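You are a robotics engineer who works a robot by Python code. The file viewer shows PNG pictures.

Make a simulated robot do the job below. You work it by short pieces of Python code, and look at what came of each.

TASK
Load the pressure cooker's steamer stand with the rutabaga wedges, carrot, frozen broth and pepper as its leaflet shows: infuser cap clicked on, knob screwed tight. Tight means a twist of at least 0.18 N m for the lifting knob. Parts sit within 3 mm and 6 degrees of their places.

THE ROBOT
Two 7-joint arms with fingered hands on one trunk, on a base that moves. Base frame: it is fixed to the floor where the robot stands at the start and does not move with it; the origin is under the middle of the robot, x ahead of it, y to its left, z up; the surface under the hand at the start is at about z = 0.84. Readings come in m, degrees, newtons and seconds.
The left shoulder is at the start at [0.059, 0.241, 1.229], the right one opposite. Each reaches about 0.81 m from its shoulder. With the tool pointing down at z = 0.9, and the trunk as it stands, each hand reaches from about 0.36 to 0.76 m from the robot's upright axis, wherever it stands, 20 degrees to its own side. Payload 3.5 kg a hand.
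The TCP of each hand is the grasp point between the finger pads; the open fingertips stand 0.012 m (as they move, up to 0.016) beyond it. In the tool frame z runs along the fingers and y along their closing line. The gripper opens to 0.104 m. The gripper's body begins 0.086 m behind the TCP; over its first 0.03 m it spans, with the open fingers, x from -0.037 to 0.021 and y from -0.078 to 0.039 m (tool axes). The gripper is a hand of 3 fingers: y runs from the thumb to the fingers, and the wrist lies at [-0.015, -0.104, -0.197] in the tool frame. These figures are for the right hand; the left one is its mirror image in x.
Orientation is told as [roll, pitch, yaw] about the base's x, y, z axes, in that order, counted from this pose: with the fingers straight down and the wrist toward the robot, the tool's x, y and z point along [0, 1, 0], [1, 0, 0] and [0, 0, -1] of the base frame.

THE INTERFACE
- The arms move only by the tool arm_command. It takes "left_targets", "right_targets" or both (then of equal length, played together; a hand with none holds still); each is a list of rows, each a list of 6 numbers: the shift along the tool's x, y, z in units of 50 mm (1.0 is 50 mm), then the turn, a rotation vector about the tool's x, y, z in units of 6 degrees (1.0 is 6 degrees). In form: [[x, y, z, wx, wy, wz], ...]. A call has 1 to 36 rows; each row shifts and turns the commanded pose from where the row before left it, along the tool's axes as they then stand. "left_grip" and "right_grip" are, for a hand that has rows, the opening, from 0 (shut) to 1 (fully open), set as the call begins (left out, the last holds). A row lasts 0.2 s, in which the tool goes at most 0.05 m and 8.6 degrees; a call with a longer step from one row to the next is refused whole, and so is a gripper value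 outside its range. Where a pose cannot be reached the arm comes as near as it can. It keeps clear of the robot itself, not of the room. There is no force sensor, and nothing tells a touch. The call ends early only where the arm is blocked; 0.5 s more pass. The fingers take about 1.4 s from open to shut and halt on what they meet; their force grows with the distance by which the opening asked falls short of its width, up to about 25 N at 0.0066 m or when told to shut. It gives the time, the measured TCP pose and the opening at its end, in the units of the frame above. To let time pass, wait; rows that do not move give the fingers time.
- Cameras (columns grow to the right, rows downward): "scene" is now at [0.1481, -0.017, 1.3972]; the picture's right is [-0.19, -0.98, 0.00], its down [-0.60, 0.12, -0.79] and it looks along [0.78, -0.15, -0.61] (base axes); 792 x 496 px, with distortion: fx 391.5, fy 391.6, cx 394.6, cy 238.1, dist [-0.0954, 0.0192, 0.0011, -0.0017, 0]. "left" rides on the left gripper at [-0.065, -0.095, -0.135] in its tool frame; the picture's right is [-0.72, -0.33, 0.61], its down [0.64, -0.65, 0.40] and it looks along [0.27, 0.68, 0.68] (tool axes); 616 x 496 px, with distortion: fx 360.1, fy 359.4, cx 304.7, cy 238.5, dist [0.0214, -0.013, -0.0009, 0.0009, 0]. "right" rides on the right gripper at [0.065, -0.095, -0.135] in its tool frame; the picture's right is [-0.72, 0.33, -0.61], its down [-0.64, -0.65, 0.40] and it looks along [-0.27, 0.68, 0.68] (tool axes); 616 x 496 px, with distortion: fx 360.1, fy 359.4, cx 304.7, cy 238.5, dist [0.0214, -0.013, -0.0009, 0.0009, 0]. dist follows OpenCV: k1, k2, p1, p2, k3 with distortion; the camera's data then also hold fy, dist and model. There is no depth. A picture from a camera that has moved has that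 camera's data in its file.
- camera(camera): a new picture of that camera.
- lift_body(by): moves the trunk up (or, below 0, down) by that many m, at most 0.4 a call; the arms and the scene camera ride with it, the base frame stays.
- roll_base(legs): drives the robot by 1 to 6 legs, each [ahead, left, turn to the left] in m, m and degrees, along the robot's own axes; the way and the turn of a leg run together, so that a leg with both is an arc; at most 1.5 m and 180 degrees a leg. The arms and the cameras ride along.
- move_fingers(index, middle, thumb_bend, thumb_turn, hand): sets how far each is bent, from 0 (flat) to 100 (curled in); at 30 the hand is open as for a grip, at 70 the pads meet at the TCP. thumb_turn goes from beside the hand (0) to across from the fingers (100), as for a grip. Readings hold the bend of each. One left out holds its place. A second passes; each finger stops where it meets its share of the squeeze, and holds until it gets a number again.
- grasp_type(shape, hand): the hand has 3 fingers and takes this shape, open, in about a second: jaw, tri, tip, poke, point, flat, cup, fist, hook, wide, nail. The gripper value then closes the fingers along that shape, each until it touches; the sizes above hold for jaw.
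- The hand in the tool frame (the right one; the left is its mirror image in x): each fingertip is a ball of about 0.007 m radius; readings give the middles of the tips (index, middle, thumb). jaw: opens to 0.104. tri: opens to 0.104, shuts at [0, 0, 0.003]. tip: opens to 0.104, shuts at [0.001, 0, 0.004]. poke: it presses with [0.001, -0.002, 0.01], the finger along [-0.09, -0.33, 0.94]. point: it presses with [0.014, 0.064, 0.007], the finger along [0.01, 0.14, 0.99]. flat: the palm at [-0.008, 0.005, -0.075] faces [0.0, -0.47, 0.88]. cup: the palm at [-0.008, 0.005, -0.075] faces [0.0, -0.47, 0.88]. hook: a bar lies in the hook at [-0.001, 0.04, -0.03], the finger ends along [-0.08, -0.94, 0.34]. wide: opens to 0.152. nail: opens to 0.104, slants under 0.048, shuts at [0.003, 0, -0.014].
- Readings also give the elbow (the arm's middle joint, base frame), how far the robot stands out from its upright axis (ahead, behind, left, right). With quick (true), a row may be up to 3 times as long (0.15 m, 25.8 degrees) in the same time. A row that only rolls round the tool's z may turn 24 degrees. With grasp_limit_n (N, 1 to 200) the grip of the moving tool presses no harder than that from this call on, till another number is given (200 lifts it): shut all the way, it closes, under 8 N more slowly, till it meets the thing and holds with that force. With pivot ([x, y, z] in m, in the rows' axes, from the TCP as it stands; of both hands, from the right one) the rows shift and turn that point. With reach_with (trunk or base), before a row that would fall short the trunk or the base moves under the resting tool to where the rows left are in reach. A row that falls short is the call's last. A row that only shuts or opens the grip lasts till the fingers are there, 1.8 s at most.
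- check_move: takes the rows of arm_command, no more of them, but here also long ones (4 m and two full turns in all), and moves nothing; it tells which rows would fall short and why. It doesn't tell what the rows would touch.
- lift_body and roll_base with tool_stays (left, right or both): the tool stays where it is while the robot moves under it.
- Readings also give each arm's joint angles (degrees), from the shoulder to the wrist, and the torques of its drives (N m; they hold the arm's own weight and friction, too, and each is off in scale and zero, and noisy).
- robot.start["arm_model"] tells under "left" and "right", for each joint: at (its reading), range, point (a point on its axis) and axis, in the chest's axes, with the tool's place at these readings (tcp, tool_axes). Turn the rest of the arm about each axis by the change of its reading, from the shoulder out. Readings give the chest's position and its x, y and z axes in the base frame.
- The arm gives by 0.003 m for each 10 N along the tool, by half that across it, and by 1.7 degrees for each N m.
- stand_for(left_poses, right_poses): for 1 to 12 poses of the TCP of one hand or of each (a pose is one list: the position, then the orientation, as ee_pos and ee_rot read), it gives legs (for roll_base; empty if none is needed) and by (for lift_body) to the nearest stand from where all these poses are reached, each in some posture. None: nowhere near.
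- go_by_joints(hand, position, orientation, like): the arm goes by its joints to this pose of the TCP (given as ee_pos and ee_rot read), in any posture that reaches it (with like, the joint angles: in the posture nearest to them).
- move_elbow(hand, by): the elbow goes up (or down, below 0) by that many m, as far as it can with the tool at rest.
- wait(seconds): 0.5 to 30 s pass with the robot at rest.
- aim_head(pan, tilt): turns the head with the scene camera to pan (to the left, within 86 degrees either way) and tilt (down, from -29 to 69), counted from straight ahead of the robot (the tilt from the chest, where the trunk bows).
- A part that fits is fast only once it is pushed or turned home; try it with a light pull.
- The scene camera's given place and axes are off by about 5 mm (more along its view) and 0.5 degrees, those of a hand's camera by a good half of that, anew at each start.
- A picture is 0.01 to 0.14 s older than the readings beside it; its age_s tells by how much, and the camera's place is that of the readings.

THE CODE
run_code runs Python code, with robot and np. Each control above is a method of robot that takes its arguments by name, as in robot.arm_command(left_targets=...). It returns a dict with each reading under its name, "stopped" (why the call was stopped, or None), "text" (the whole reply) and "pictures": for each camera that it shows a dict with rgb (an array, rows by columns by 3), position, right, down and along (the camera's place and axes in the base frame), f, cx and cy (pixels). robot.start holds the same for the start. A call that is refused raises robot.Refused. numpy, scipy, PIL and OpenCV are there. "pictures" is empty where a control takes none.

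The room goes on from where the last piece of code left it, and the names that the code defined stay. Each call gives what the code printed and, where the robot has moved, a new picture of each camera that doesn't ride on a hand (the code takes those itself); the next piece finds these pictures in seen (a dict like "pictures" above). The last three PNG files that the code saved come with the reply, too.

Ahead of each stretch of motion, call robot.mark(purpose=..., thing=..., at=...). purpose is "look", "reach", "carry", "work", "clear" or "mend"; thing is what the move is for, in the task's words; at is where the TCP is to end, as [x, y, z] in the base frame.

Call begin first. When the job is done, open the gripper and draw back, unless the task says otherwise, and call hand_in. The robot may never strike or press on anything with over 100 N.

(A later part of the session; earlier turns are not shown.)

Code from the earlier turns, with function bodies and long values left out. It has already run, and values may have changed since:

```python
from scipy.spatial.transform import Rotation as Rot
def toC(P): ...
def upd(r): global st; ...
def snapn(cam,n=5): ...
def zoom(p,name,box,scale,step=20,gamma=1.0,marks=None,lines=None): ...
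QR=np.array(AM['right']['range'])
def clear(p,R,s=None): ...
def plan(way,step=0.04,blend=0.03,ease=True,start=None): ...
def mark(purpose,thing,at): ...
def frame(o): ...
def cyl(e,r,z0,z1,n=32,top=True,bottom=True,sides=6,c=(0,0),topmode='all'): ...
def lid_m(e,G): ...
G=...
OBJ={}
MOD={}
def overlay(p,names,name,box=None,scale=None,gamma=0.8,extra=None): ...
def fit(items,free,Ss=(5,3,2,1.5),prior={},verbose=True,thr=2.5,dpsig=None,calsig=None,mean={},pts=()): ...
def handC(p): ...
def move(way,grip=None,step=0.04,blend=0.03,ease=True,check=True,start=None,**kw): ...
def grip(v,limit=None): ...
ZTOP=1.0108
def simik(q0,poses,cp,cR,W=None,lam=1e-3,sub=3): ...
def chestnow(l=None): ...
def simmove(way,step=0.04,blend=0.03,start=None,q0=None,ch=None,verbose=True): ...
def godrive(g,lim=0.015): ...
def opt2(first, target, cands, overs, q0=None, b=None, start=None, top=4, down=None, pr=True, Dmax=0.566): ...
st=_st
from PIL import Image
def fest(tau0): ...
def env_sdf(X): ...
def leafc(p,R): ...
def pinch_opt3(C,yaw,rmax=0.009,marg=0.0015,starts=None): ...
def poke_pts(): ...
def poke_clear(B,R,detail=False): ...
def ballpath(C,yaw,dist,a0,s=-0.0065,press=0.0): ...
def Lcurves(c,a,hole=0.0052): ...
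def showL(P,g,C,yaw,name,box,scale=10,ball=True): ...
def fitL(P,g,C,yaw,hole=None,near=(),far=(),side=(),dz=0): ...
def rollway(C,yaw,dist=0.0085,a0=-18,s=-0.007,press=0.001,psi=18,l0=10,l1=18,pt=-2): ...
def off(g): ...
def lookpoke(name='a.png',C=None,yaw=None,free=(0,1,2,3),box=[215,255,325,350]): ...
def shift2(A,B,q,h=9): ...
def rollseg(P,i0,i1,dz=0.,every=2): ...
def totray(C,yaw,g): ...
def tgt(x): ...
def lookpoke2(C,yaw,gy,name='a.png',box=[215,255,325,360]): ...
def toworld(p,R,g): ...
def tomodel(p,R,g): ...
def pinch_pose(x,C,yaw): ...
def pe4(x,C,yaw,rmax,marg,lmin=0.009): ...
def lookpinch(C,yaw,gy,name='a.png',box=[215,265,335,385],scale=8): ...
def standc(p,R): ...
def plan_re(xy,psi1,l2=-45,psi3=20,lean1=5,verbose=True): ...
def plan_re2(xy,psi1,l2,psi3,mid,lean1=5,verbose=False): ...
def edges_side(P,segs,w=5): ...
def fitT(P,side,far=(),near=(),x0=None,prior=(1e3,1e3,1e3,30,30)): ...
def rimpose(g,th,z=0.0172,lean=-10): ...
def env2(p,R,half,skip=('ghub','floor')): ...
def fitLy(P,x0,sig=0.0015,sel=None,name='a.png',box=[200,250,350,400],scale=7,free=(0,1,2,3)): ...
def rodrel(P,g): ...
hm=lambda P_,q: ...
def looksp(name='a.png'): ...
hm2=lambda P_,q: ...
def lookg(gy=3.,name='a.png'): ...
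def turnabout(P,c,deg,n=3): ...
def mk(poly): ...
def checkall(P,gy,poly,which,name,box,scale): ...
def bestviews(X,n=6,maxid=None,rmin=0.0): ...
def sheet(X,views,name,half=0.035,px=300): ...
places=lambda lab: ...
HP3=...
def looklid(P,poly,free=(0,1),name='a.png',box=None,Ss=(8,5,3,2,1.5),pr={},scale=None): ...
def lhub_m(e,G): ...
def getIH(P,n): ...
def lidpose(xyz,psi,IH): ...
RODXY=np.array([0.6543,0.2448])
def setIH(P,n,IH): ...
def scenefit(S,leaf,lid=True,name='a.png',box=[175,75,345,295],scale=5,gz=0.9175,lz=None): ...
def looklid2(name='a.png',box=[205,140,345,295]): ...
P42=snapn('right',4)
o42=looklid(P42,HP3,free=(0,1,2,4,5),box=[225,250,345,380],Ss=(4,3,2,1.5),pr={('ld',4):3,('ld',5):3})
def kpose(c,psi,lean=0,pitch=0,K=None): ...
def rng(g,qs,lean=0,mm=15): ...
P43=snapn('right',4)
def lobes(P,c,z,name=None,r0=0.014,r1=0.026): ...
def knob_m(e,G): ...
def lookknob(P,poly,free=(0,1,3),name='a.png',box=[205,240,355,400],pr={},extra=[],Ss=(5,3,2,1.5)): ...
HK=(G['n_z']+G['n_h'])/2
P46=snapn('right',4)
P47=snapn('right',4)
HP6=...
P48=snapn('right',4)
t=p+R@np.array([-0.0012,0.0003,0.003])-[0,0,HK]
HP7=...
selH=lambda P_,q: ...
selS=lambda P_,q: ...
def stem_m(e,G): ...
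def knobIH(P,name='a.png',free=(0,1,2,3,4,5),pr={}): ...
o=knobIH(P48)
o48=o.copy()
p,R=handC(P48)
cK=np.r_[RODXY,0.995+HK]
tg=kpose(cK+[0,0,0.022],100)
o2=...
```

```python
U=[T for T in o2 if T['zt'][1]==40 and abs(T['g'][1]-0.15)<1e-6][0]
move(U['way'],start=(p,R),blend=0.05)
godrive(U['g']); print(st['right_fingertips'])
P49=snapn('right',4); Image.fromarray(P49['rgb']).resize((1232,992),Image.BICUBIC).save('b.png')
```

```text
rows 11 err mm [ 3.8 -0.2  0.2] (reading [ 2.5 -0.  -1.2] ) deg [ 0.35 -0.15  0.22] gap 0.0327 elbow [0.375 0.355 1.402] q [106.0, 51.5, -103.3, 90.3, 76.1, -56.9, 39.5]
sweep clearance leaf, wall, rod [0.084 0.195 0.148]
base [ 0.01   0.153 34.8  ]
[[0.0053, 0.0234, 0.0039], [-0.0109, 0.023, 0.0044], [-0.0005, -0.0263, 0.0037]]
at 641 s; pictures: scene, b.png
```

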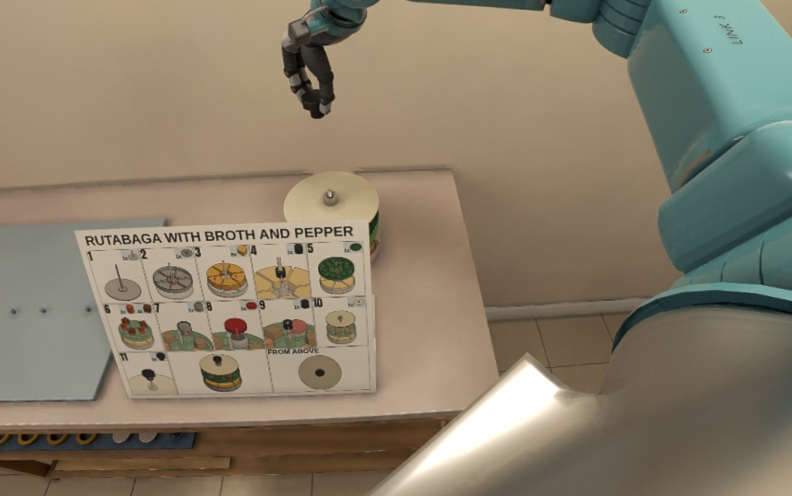

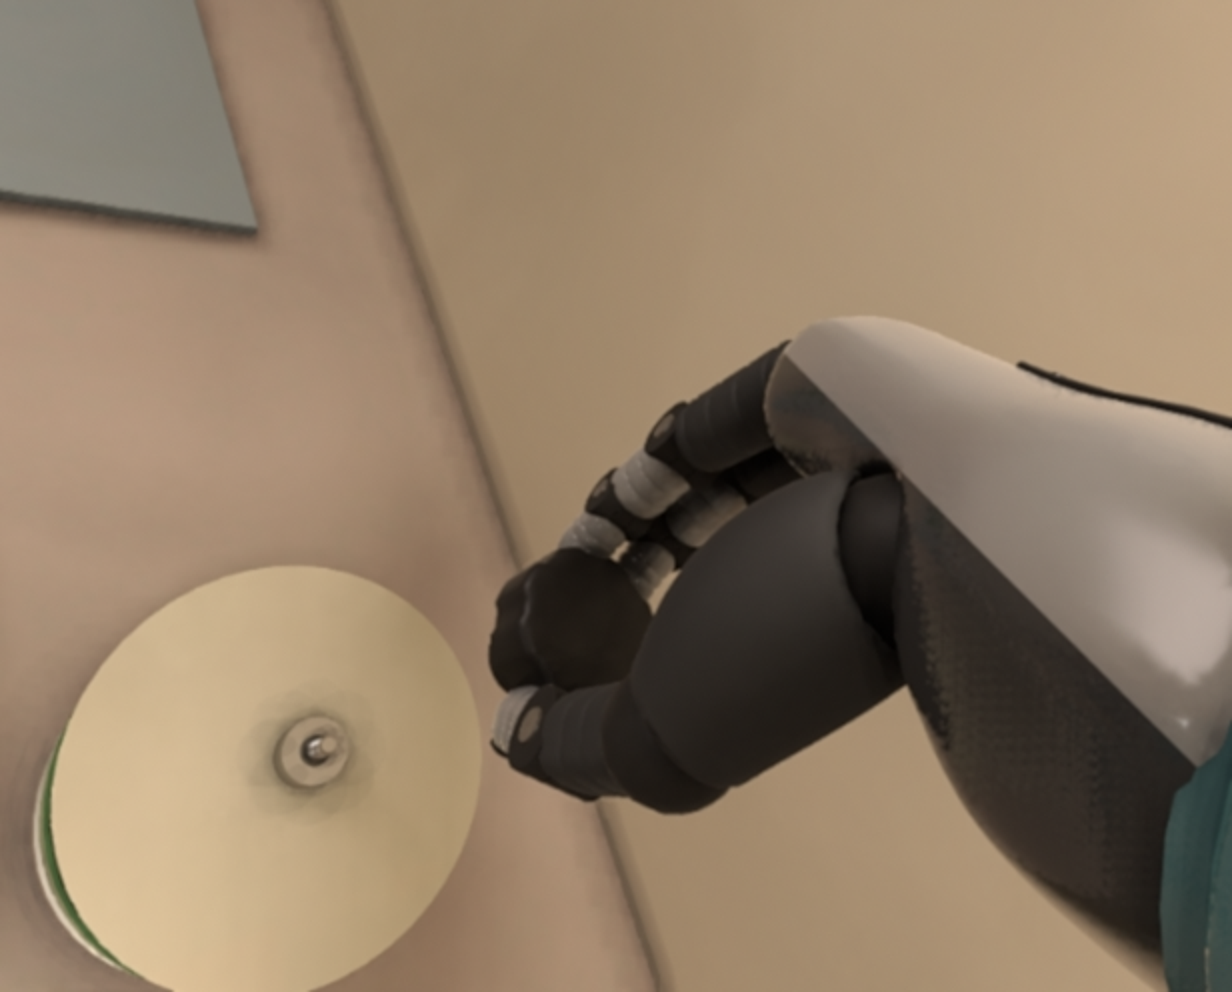

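```python
S49=snapn('scene',8); zoom(S49,'a.png',[320,165,400,285],8,gamma=0.7)
PL_=snapn('left',2); Image.fromarray(PL_['rgb']).save('b.png'); print(toC(st['left_ee_pos']),st['left_ee_rot'])
OBJ['ld']=[*RODXY,0.9775,0.,0.,0.]; o49=looklid(P49,HP6,free=(0,1,2,4,5),name=None)
OBJ['ld']=[*RODXY,0.9775,0.,0.,0.]; o43=looklid(P43,HP3,free=(0,1,2,4,5),name=None)
def rodfit(P,o,name=None):
    OBJ['rd']=[o[0],o[1],o[2]+G['lh_h'],0,0,0]; G.setdefault('rd_h',0.0155); MOD['rd']=rodend_m
    fit([(P,'rd',rodend_m)],[('rd',0),('rd',1)],Ss=(2.5,1.5),prior={('rd',0):0.001,('rd',1):0.001},verbose=False); print('rod minus lid',((np.array(OBJ['rd'][:2])-o[:2])*1000).round(2))
    if name: overlay(P,['rd',('ld',lhub_m)],name,scale=14,gamma=0.8)
def rodend_m(e,G): return cyl(e,0.0039,0.003,G['rd_h']-0.001,16,top=False,bottom=False,sides=5)+cyl(e,0.0033,0,G['rd_h'],16,bottom=False,sides=0,topmode='far')
rodfit(P43,o43); OBJ['ld']=list(o49); rodfit(P49,o49,'c.png'); rodfit(P42,o42)
```

```text
[-0.0018  0.728   1.1123] [0.0, -0.2, 14.2]
ld0=653.70(0.11) ld1=244.96(0.08) ld2=978.30(0.35) ld4=0.29(0.21) ld5=-0.07(0.25)
  n,med 276:ld:53:0.05 276:ld:51:0.16
hub grip point minus pinch mm [   3.7    0.3 -202.6] tool [ -2.7   2.4 202.6]
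ld0=654.07(0.11) ld1=244.69(0.08) ld2=978.89(0.31) ld4=0.09(0.21) ld5=-0.27(0.22)
  n,med 269:ld:64:0.08 269:ld:48:0.23
hub grip point minus pinch mm [  32.7   44.8 -187.1] tool [ 40.7  36.6 187.3]
rod minus lid [-0.06  0.03]
rod minus lid [-0.21  0.03]
rod minus lid [-0.53 -0.15]
at 641 s; pictures: a.png, b.png, c.png
```

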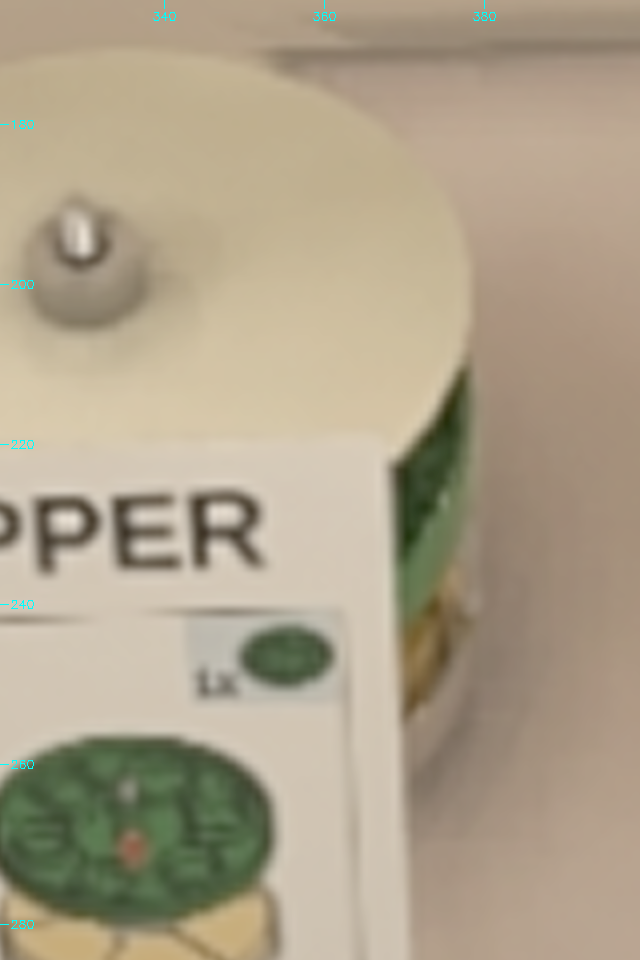

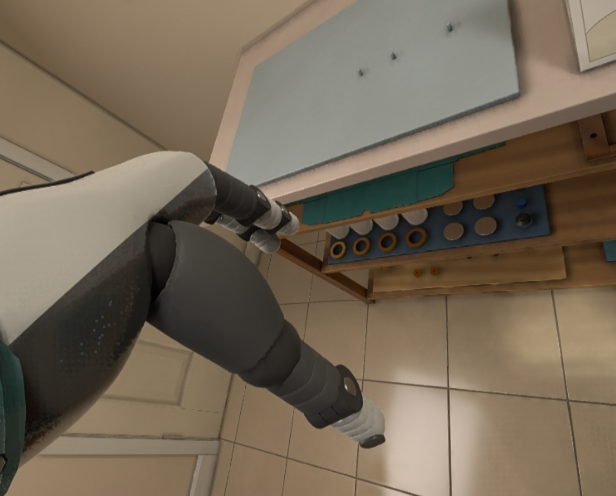

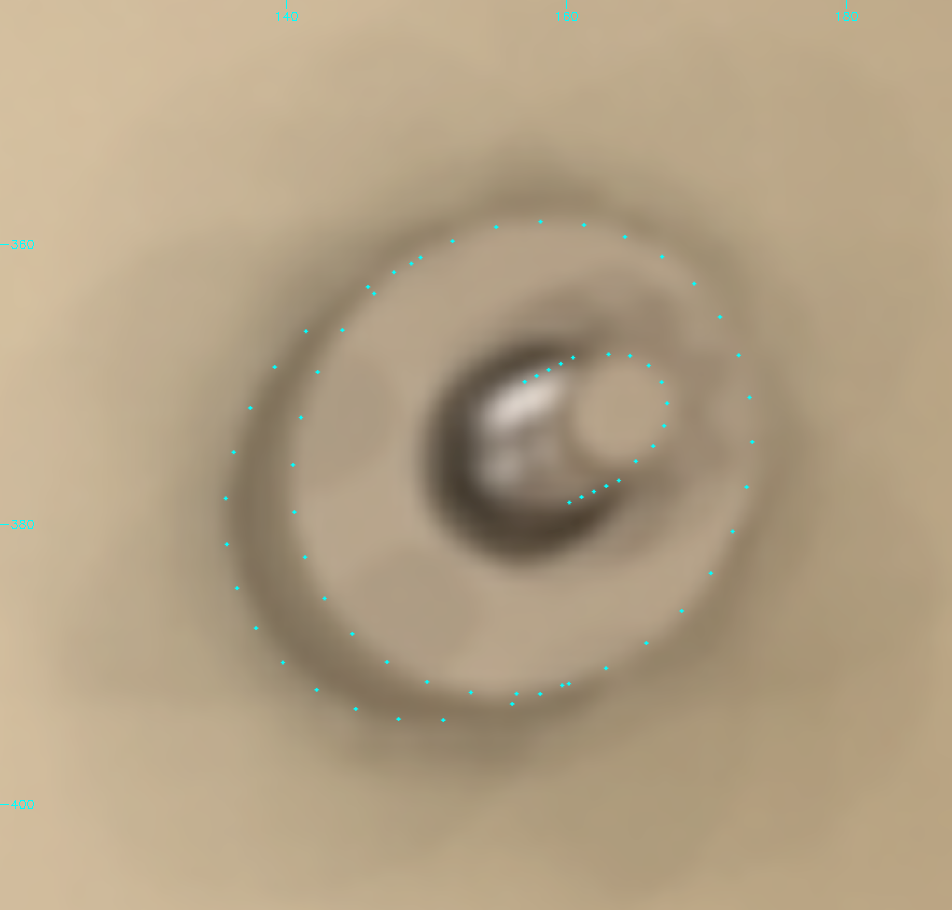

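```python
KB=np.array([-0.0016,-0.0009,0.0281]); RODXY=np.array([0.6538,0.2449]); 
def bpose(z,psi,xy=None): return kpose(np.r_[RODXY if xy is None else xy,z],psi,K=KB)
pt,Rt=bpose(ZTOP+0.008,102); way=[(pt+[0,0,0.03],Rt),(pt,Rt)]; s=simmove(way,start=handC(P49))
rows,_=plan(way,0.04,0.03,True,start=handC(P49)); print(robot.check_move(right_targets=rows)['text'][:300])
move(way,start=handC(P49))
HP8=np.array([(238,385),(238,300),(280,265),(290,245),(310,225),(380,170),(420,155),(616,200),(616,496),(500,440),(450,345),(362,402),(340,412),(285,412)],np.float32)
KY=33.+9
def lookk(name='a.png',knob=True,box=[215,250,345,390]):
    P=snapn('right',4); p,R=handC(P); OBJ['ld']=[*RODXY,0.978,0.,0.,0.]; sel=mk(HP8)
    fit([(P,'ld',lid_m,sel)],[('ld',i) for i in(0,1,2,4,5)],Ss=(8,5,3,2,1.5),prior={('ld',0):0.004,('ld',1):0.004,('ld',2):0.002,('ld',4):0.4,('ld',5):0.4}); l=np.array(OBJ['ld'])
    psi=np.degrees(np.arctan2(R[1,1],R[0,1])); b=p+R@KB; OBJ['kn']=[*b,psi+KY,0.,0.]
    print('psi %.1f'%psi,'knob bottom (by hand) minus hub top',((b-l[:3]-[0,0,G['lh_h']])*1000).round(1))
    if knob: o=knobIH(P,name); print('knob bottom (seen) minus hub top',((o[:3]-l[:3]-[0,0,G['lh_h']])*1000).round(1),'yaw in hand %.1f'%(o[3]-psi))
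    return P,l
P50,l50=lookk(); Image.fromarray(P50['rgb']).resize((1232,992),Image.BICUBIC).save('b.png')
```

```text
sim q [ 79.  38. -87.  47. 122. -62. -71.] err 0.0000 margin 42 (j5) leaf 0.109 wall 0.152 q2max 52 dq 12 elb [ 0.47 -0.02  1.3 ]
every row is in reach
right fingertips at the last pose, as now bent (base frame): [[0.695, 0.026, 1.042], [0.712, 0.024, 1.042], [0.694, -0.023, 1.043]]
rows 11 err mm [1.4 3.5 0.7] (reading [ 1.   1.7 -1.1] ) deg [ 0.17 -0.1   0.09] gap 0.0332 elbow [ 0.476 -0.019  1.298] q [78.2, 37.8, -86.2, 46.7, 120.6, -62.4, -70.6]
ld0=655.02(0.14) ld1=246.33(0.15) ld2=978.18(0.28) ld4=0.12(0.23) ld5=0.19(0.29)
  n,med 279:ld:33:0.10
psi 102.1 knob bottom (by hand) minus hub top [ 0.2  2.2 23.7]
kn0=655.11(0.45) kn1=248.33(0.49) kn2=1019.44(0.68) kn3=142.83(1.40) kn4=1.11(1.55) kn5=0.13(1.18)
  n,med 279:kn:10:0.20 279:kn:8:0.03
head centre in tool [-1.4 -1.5  3.1] bottom [-1.4 -1.  28.1]
knob bottom (seen) minus hub top [ 0.1  2.  23.7] yaw in hand 40.7
at 644 s; pictures: scene, a.png, b.png
```

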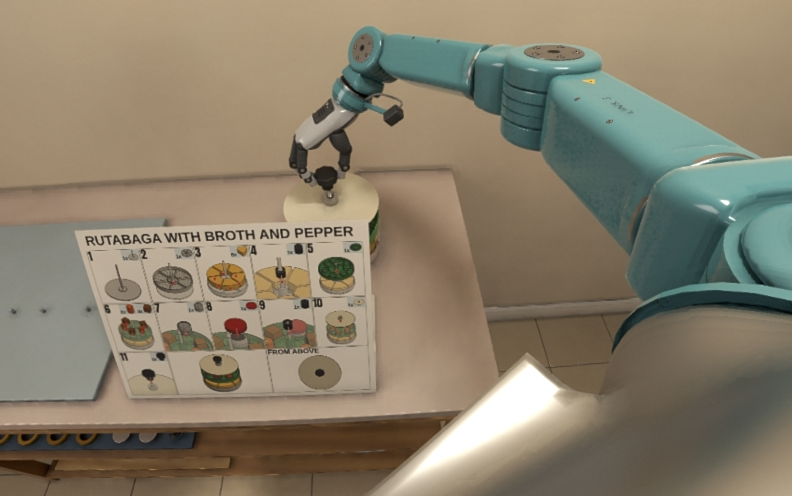

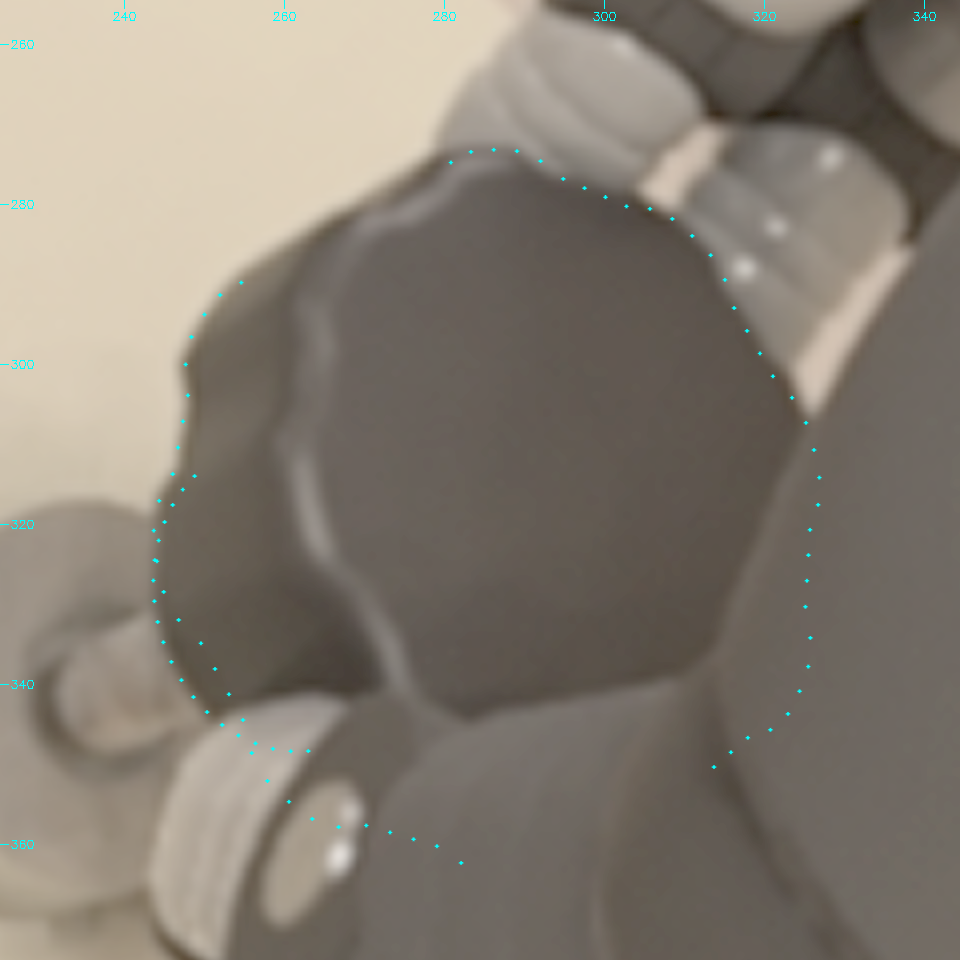

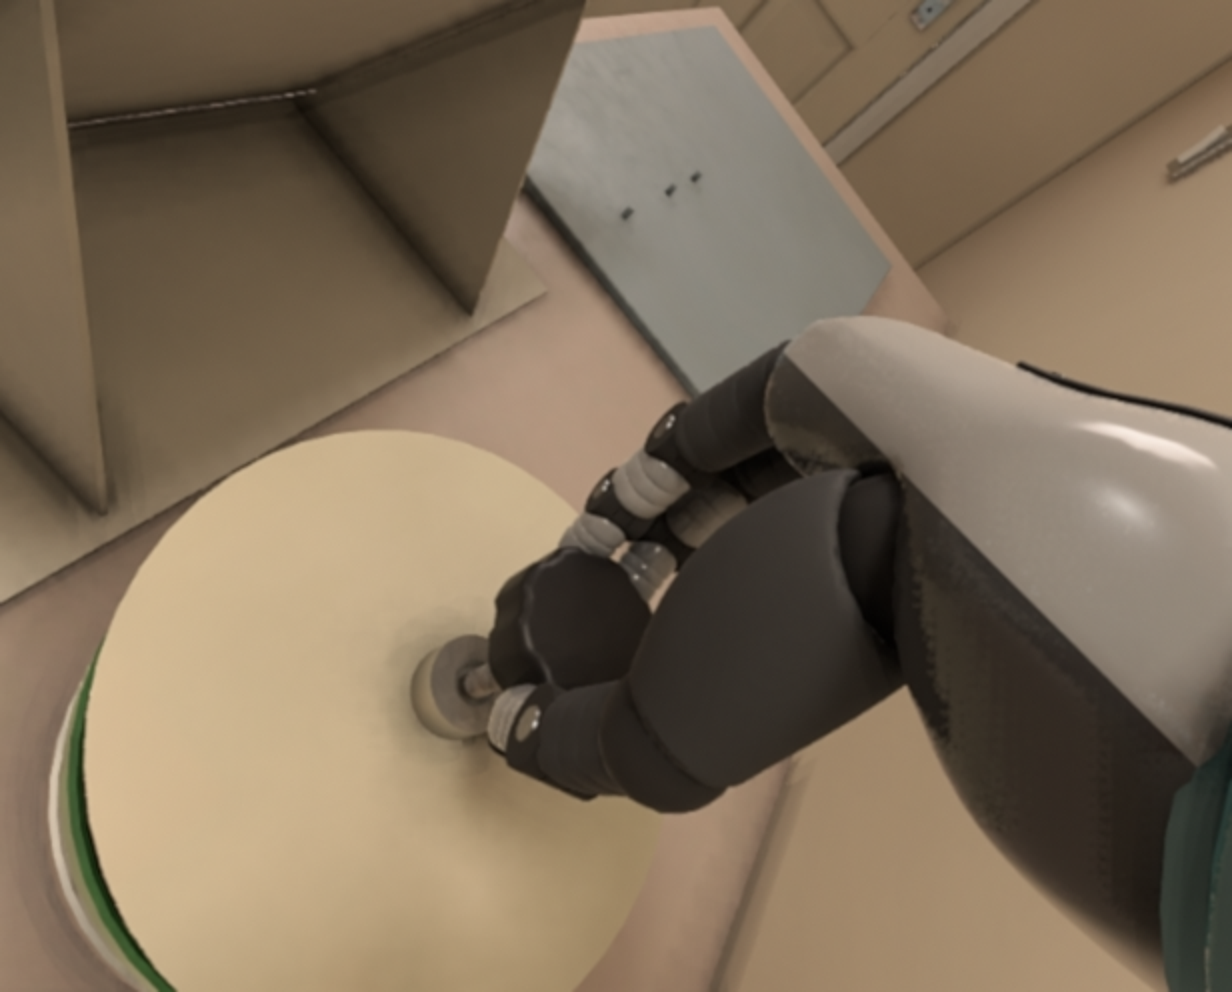

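```python
p,R=handC(P50); move([(p+[-0.0002,-0.0021,-0.005],R),(p+[-0.0002,-0.0021,-0.0115],R)],step=0.003,blend=0.002,start=(p,R)); tauK=np.array(st['right_joint torques'])
P51,l51=lookk(); print(st['right_fingertips'],shift2(P50,P51,[(263,320),(266,364),(318,288),(286,275)],7).round(1).tolist())
```

```text
rows 5 err mm [-0.2 -1.3  0.5] (reading [-1.  -1.6  0.6] ) deg [-0.09  0.13  0.01] gap 0.0333 elbow [ 0.471 -0.021  1.293] q [76.9, 37.9, -85.8, 46.6, 120.5, -61.7, -71.4]
ld0=655.66(0.12) ld1=245.85(0.14) ld2=978.26(0.32) ld4=0.22(0.23) ld5=0.20(0.27)
  n,med 280:ld:32:0.12
psi 102.1 knob bottom (by hand) minus hub top [-0.9 -0.8 12.6]
kn0=655.89(0.45) kn1=243.14(0.59) kn2=1008.46(0.68) kn3=142.12(1.34) kn4=-1.66(1.33) kn5=-1.92(0.96)
  n,med 280:kn:10:0.12 280:kn:8:0.73
head centre in tool [-1.6 -2.1  3.1] bottom [-2.3 -3.  28.1]
knob bottom (seen) minus hub top [ 0.2 -2.7 12.6] yaw in hand 40.0
[[0.0053, 0.0234, 0.0039], [-0.0113, 0.023, 0.0027], [0.0013, -0.0269, 0.0026]] [[-0.4000000059604645, 0.0], [0.0, -0.0], [0.20000000298023224, -0.0], [-0.10000000149011612, -0.10000000149011612]]
at 645 s; pictures: scene, a.png
```

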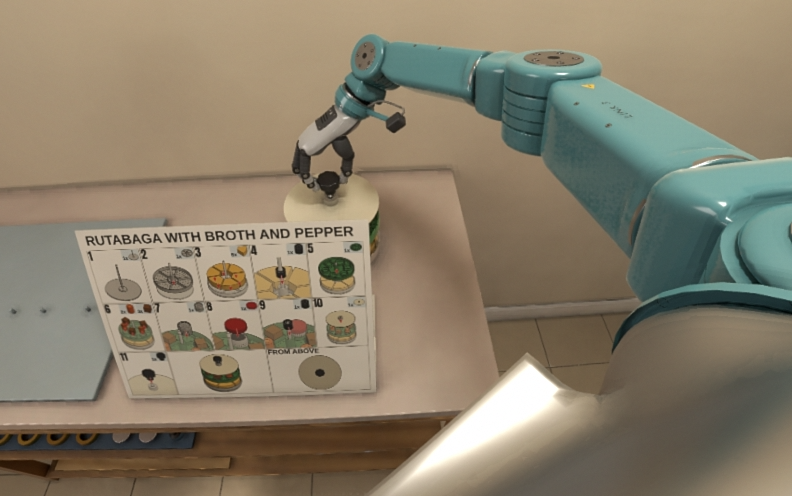

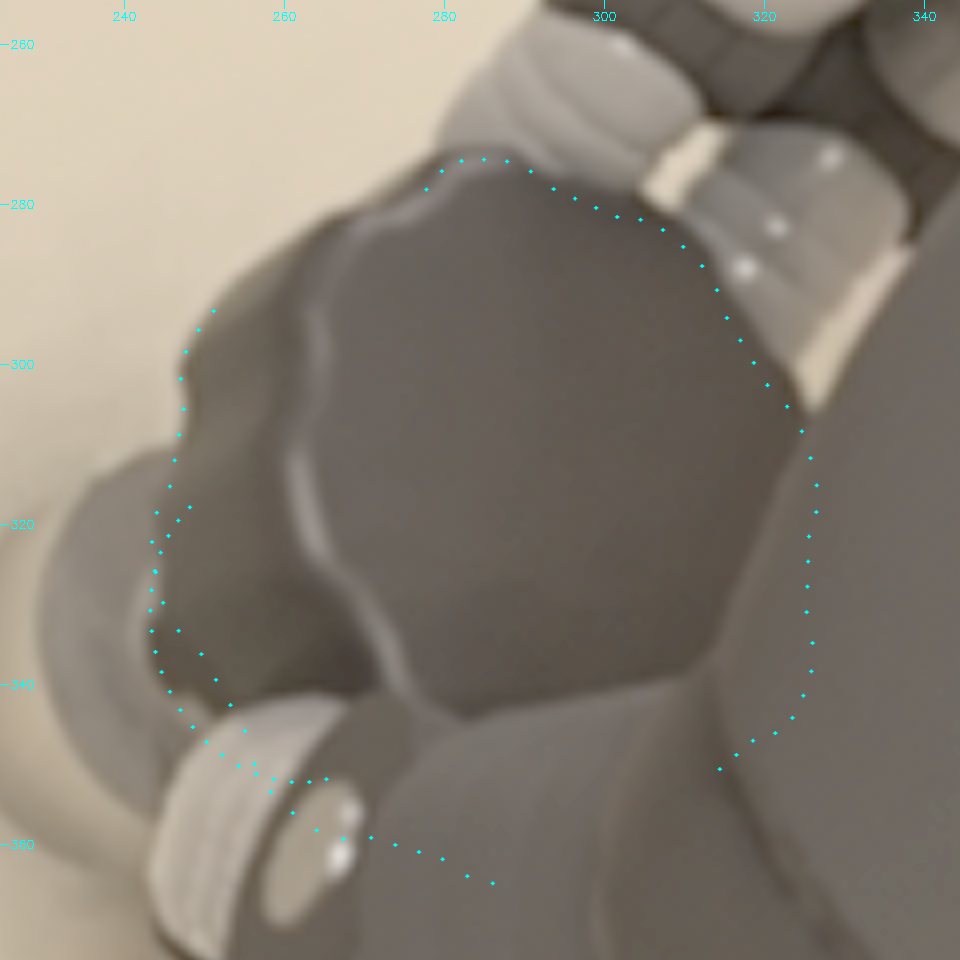

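```python
KPTS=[(263,320),(275,336),(266,364),(318,288),(286,275),(303,255)]
def stepk(P,d,ref=None):
    p,R=handC(P); move([(p+np.array(d)*1e-3,R)],step=0.003,start=(p,R)); Pn,l=lookk(knob=False)
    print('shift px',shift2(P50 if ref is None else ref,Pn,KPTS,6).round(1).tolist(),'F',fest(tauK).round(1)); zoom(Pn,'a.png',[215,250,345,380],7.5,gamma=0.55); return Pn,l
P52,l52=stepk(P51,(0.6,0.6,-5))
```

```text
rows 3 err mm [-0.5 -0.4 -1.5] (reading [ 0.4 -1.  -1.5] ) deg [-0.08 -0.12 -0.08] gap 0.0333 elbow [ 0.471 -0.018  1.288] q [76.3, 37.1, -85.4, 44.9, 120.6, -61.8, -72.5]
ld0=654.74(0.13) ld1=245.41(0.15) ld2=977.28(0.36) ld4=0.12(0.23) ld5=0.16(0.27)
  n,med 281:ld:33:0.09
psi 102.0 knob bottom (by hand) minus hub top [ 0.3 -0.2  7.2]
shift px [[0.5, 1.0], [0.8999999761581421, 1.0], [1.0, 1.0], [0.30000001192092896, -0.20000000298023224], [0.0, 0.4000000059604645], [-0.0, 0.10000000149011612]] F [-0.2 -0.1  1.2]
at 646 s; pictures: scene, a.png
```

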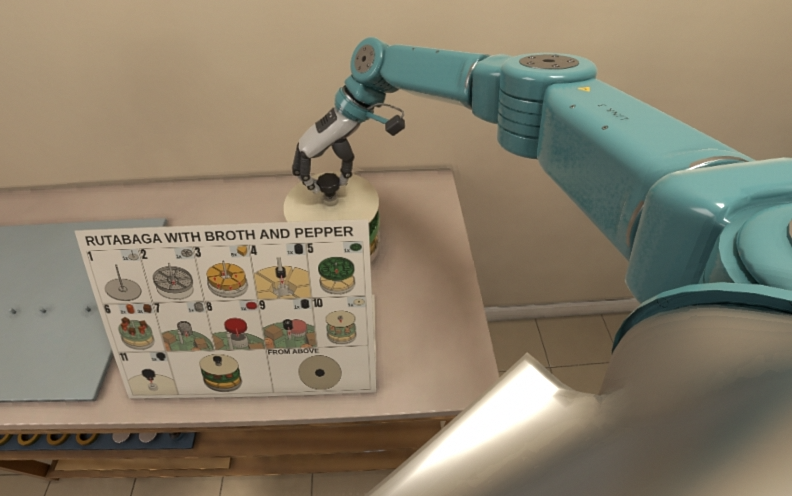

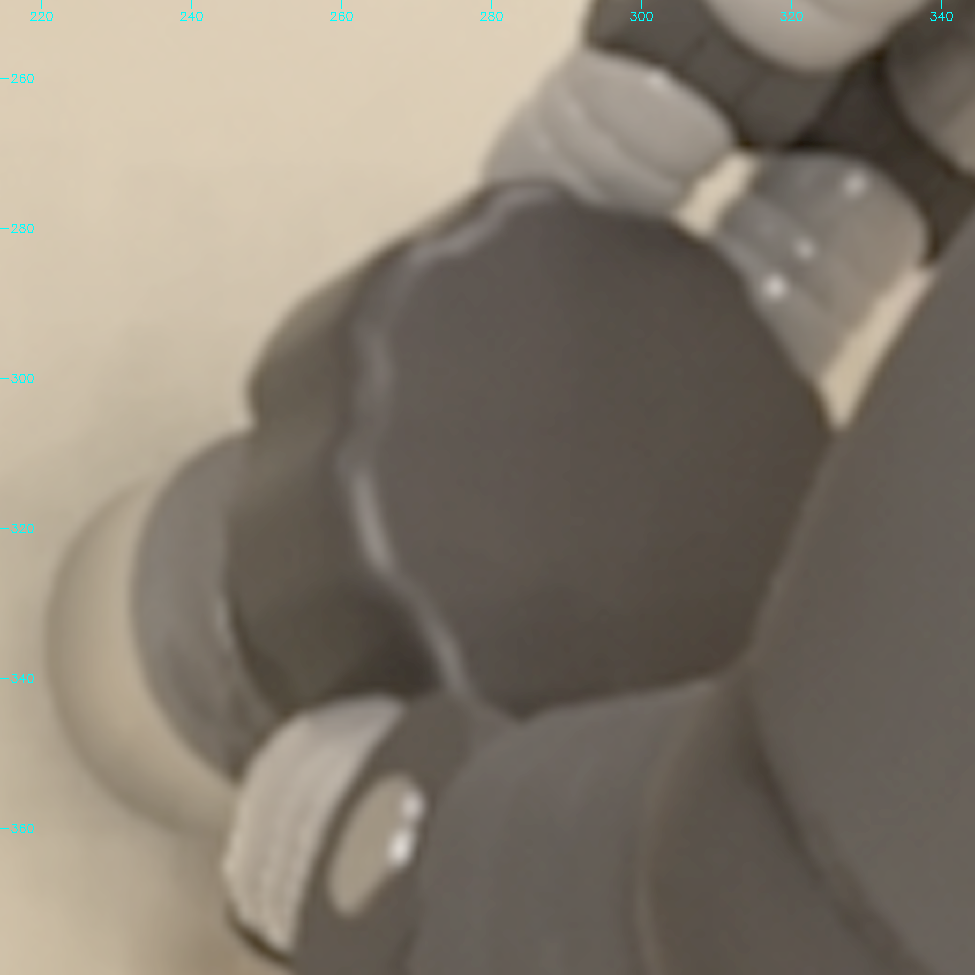

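```python
P53,l53=stepk(P52,(0.3,0,-4))
```

```text
rows 3 err mm [ 0.9 -0.2  1.9] (reading [-0.6 -0.6  1.9] ) deg [ 0.17 -0.03 -0.04] gap 0.0333 elbow [ 0.471 -0.017  1.289] q [75.9, 36.7, -85.2, 44.3, 120.7, -61.7, -73.0]
ld0=655.89(0.13) ld1=244.89(0.15) ld2=977.95(0.35) ld4=0.21(0.23) ld5=0.14(0.27)
  n,med 282:ld:33:0.13
psi 102.0 knob bottom (by hand) minus hub top [0.3 0.2 4.4]
shift px [[1.899999976158142, 0.10000000149011612], [2.200000047683716, 0.699999988079071], [1.600000023841858, 1.0], [0.4000000059604645, -0.4000000059604645], [0.6000000238418579, 0.10000000149011612], [0.20000000298023224, 0.10000000149011612]] F [ 0.1 -0.4 -2.6]
at 647 s; pictures: scene, a.png
```

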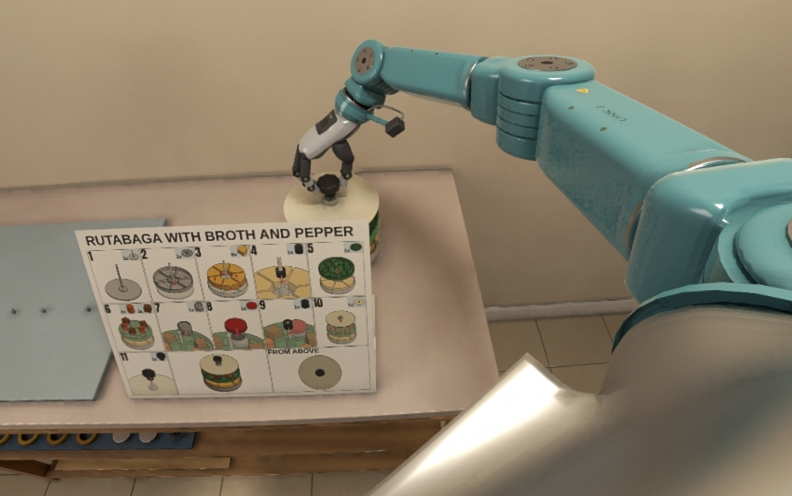

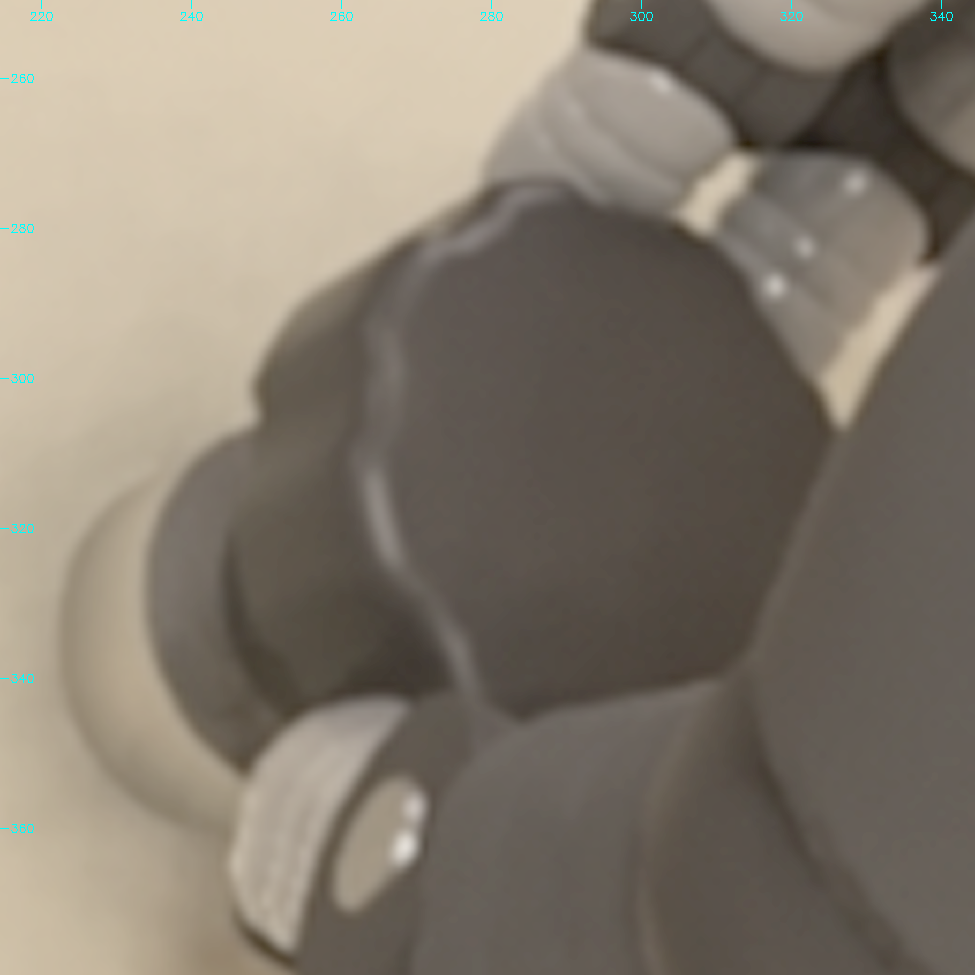

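```python
S53=snapn('scene',8)
def turnrows(deg,piv,dz=0.,rate=6.,shift=(0,0)):
    n=int(np.ceil(abs(deg)/rate))+2 if abs(deg)>2*rate else max(2,int(np.ceil(abs(deg)/rate))+1)
    w=np.ones(n); 
    if n>4: w[0]=w[-1]=0.35; w[1]=w[-2]=0.75
    return np.cumsum(w)/w.sum()
def turn(P,deg,piv=None,dz=0.,rate=6.,shift=(0,0),grip=None,run=True,**kw):
    p,R=handC(P); c=p+R@(KB if piv is None else piv); poses=[]
    for f in turnrows(deg,piv,dz,rate):
        Z=Rot.from_euler('z',deg*f,degrees=True).as_matrix(); poses.append((c+Z@(p-c)+np.r_[shift,dz]*f,Z@R))
    rows=[]; a=(p,R)
    for b in poses: rows.append([*(a[1].T@(b[0]-a[0])/0.05),*(np.degrees(Rot.from_matrix(a[1].T@b[1]).as_rotvec())/6)]); a=b
    rows=[[float(x) for x in r] for r in rows]; assert len(rows)<=36
    cp,cR=chestnow(); Q,e=simik(st['right_joint angles'],poses,cp,cR,sub=2); m=np.minimum(Q-QR[:,0],QR[:,1]-Q)
    print('sim q',Q[-1].round(0),'err %.4f margin %d min|j6| %d'%(e,m.min(),np.abs(Q[:,5]).min()),'clear',min(clear(*x) for x in poses),'|',robot.check_move(right_targets=rows)['text'].split('\n')[0])
    if not run: return
    a=dict(right_targets=rows,**kw)
    if grip is not None: a['right_grip']=float(grip)
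    r=upd(robot.arm_command(**a)); print('stopped',r.get('stopped'),'gap',st['right_finger_gap'],'q',st['right_joint angles'],'tau',st['right_joint torques'])
def standview(S,ref,name='b.png'):
    Image.fromarray(np.hstack([zoom(x,None,[345,200,395,280],11,gamma=0.6) for x in(ref,S)])).save(name)
mark('work','knob',handC(P53)[0]-[0,0,0.005])
turn(P53,-80,dz=-0.0004,run=False); turn(P53,-160,dz=-0.0008,run=False)
```

```text
sim q [  86.   44. -106.   84.   49.  -52.   74.] err 0.0000 margin 38 min|j6| 31 clear (np.float64(0.045), np.float64(0.189)) | every row is in reach
sim q [ 81.  14. -98.  42.  59. -95. 124.] err 0.0000 margin 19 min|j6| 31 clear (np.float64(0.045), np.float64(0.19)) | every row is in reach
at 647 s; pictures: scene
```

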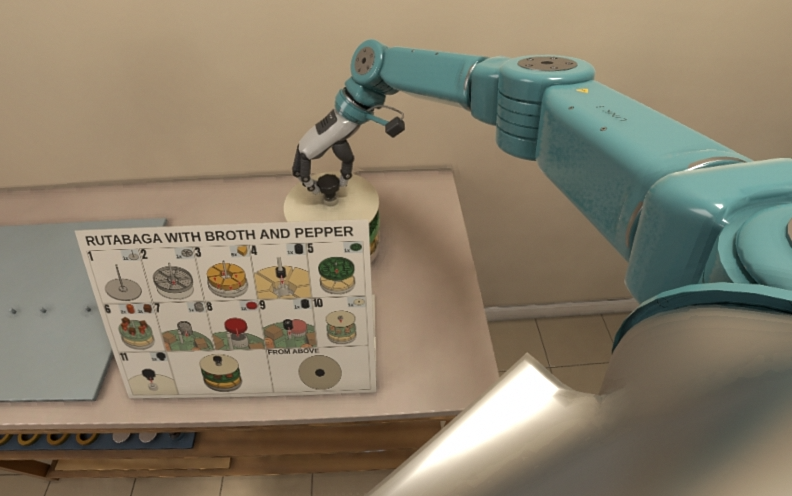

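```python
turn(P53,-80,dz=-0.0004)
def after(ref=None):
    P,l=lookk(knob=False); print('shift px',shift2(P50 if ref is None else ref,P,KPTS,6).round(1).tolist(),st['right_fingertips']); zoom(P,'a.png',[215,250,345,380],7.5,gamma=0.55); S=snapn('scene',8); standview(S,S53); return P,l,S
P54,l54,S54=after()
```

```text
sim q [  86.   44. -106.   84.   49.  -52.   74.] err 0.0000 margin 38 min|j6| 31 clear (np.float64(0.045), np.float64(0.189)) | every row is in reach
stopped None gap 0.0332 q [88.1, 43.7, -109.8, 85.1, 49.1, -51.0, 76.1] tau [9.64, 0.16, 3.93, -0.36, -0.4, -0.19, 0.06]
ld0=654.85(0.15) ld1=244.24(0.16) ld2=978.85(0.32) ld4=0.19(0.22) ld5=-0.18(0.30)
  n,med 284:ld:32:0.11
psi 21.9 knob bottom (by hand) minus hub top [1.2 0.3 4.1]
shift px [[-2.299999952316284, -10.399999618530273], [2.700000047683716, 0.10000000149011612], [-0.4000000059604645, 0.20000000298023224], [2.799999952316284, 2.9000000953674316], [-91.5999984741211, 231.39999389648438], [-0.20000000298023224, 0.6000000238418579]] [[0.0053, 0.0234, 0.0039], [-0.0109, 0.023, 0.0044], [-0.0002, -0.0262, 0.003]]
at 650 s; pictures: scene, a.png, b.png
```

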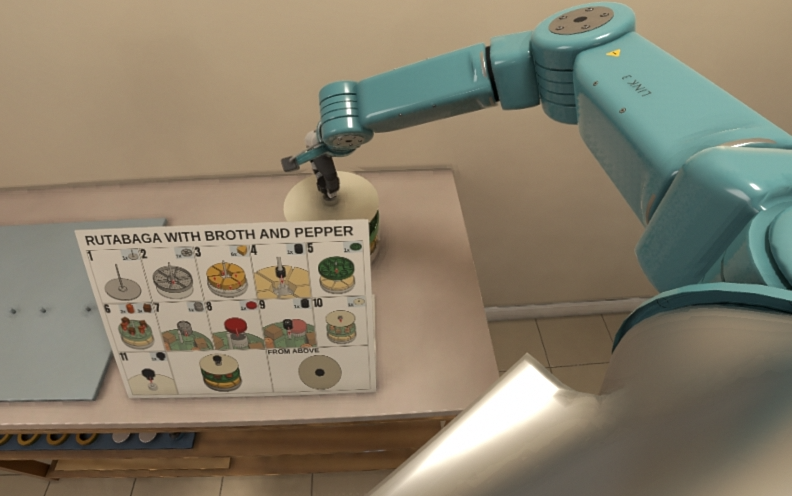

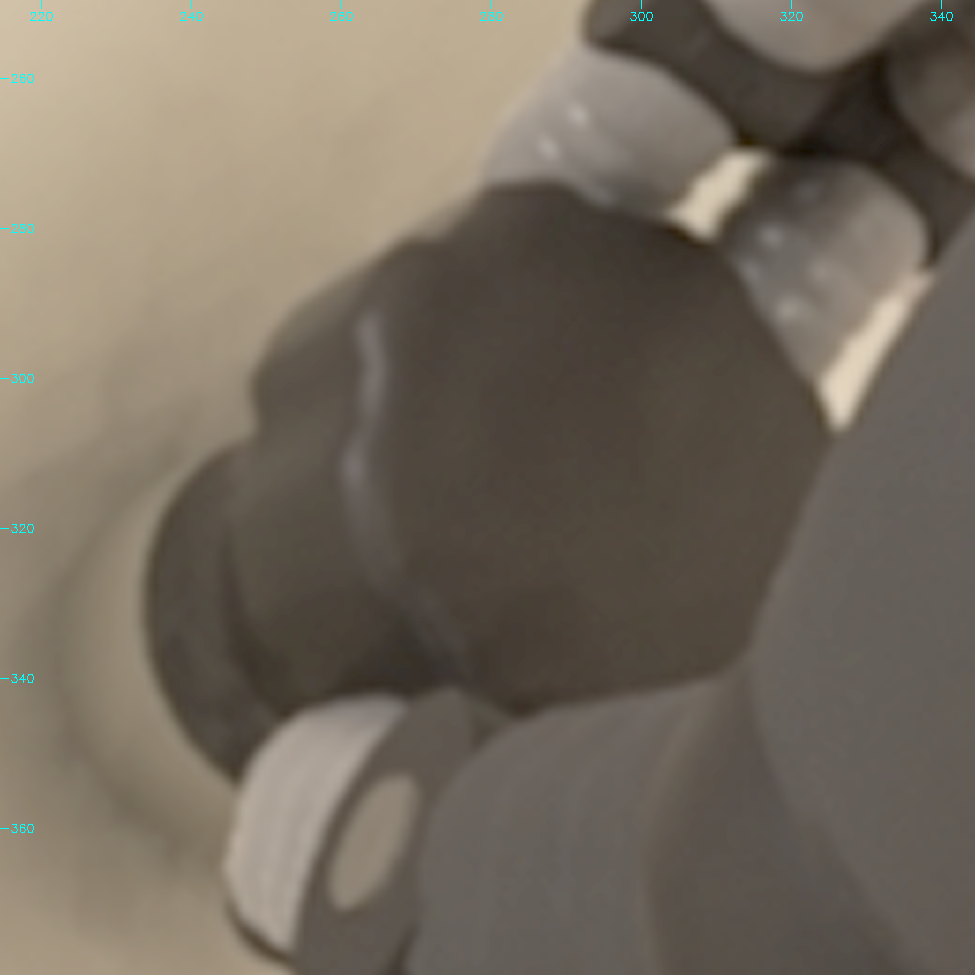

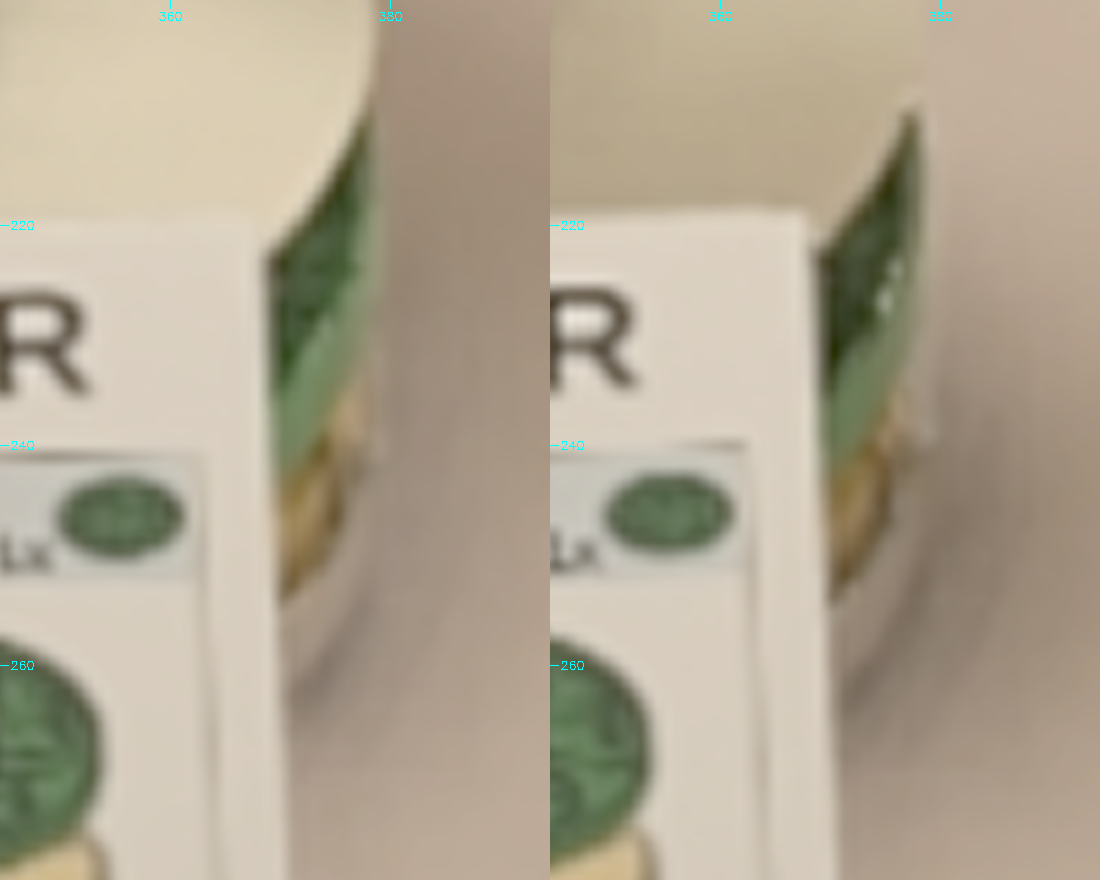

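```python
turn(P54,-80,dz=-0.001,shift=(-0.0007,-0.0002))
P55,l55,S55=after(P54)
```

```text
sim q [  82.   14. -101.   43.   62.  -95.  125.] err 0.0000 margin 19 min|j6| 51 clear (np.float64(0.047), np.float64(0.187)) | every row is in reach
stopped None gap 0.0331 q [80.6, 14.0, -97.7, 41.6, 58.7, -95.7, 123.8] tau [10.07, 1.14, 1.33, -0.52, -0.11, -0.63, -0.01]
ld0=651.30(0.17) ld1=244.23(0.12) ld2=977.87(0.27) ld4=-0.19(0.26) ld5=-0.35(0.22)
  n,med 286:ld:33:0.12
psi -58.1 knob bottom (by hand) minus hub top [ 1.2 -1.3  3.5]
shift px [[87.30000305175781, 234.3000030517578], [3.799999952316284, -0.10000000149011612], [0.4000000059604645, 1.7999999523162842], [-329.20001220703125, -149.89999389648438], [-0.6000000238418579, -2.0], [-0.30000001192092896, 0.4000000059604645]] [[0.0059, 0.0219, 0.0047], [-0.0109, 0.023, 0.0044], [0.0004, -0.0273, 0.0031]]
at 654 s; pictures: scene, a.png, b.png
```

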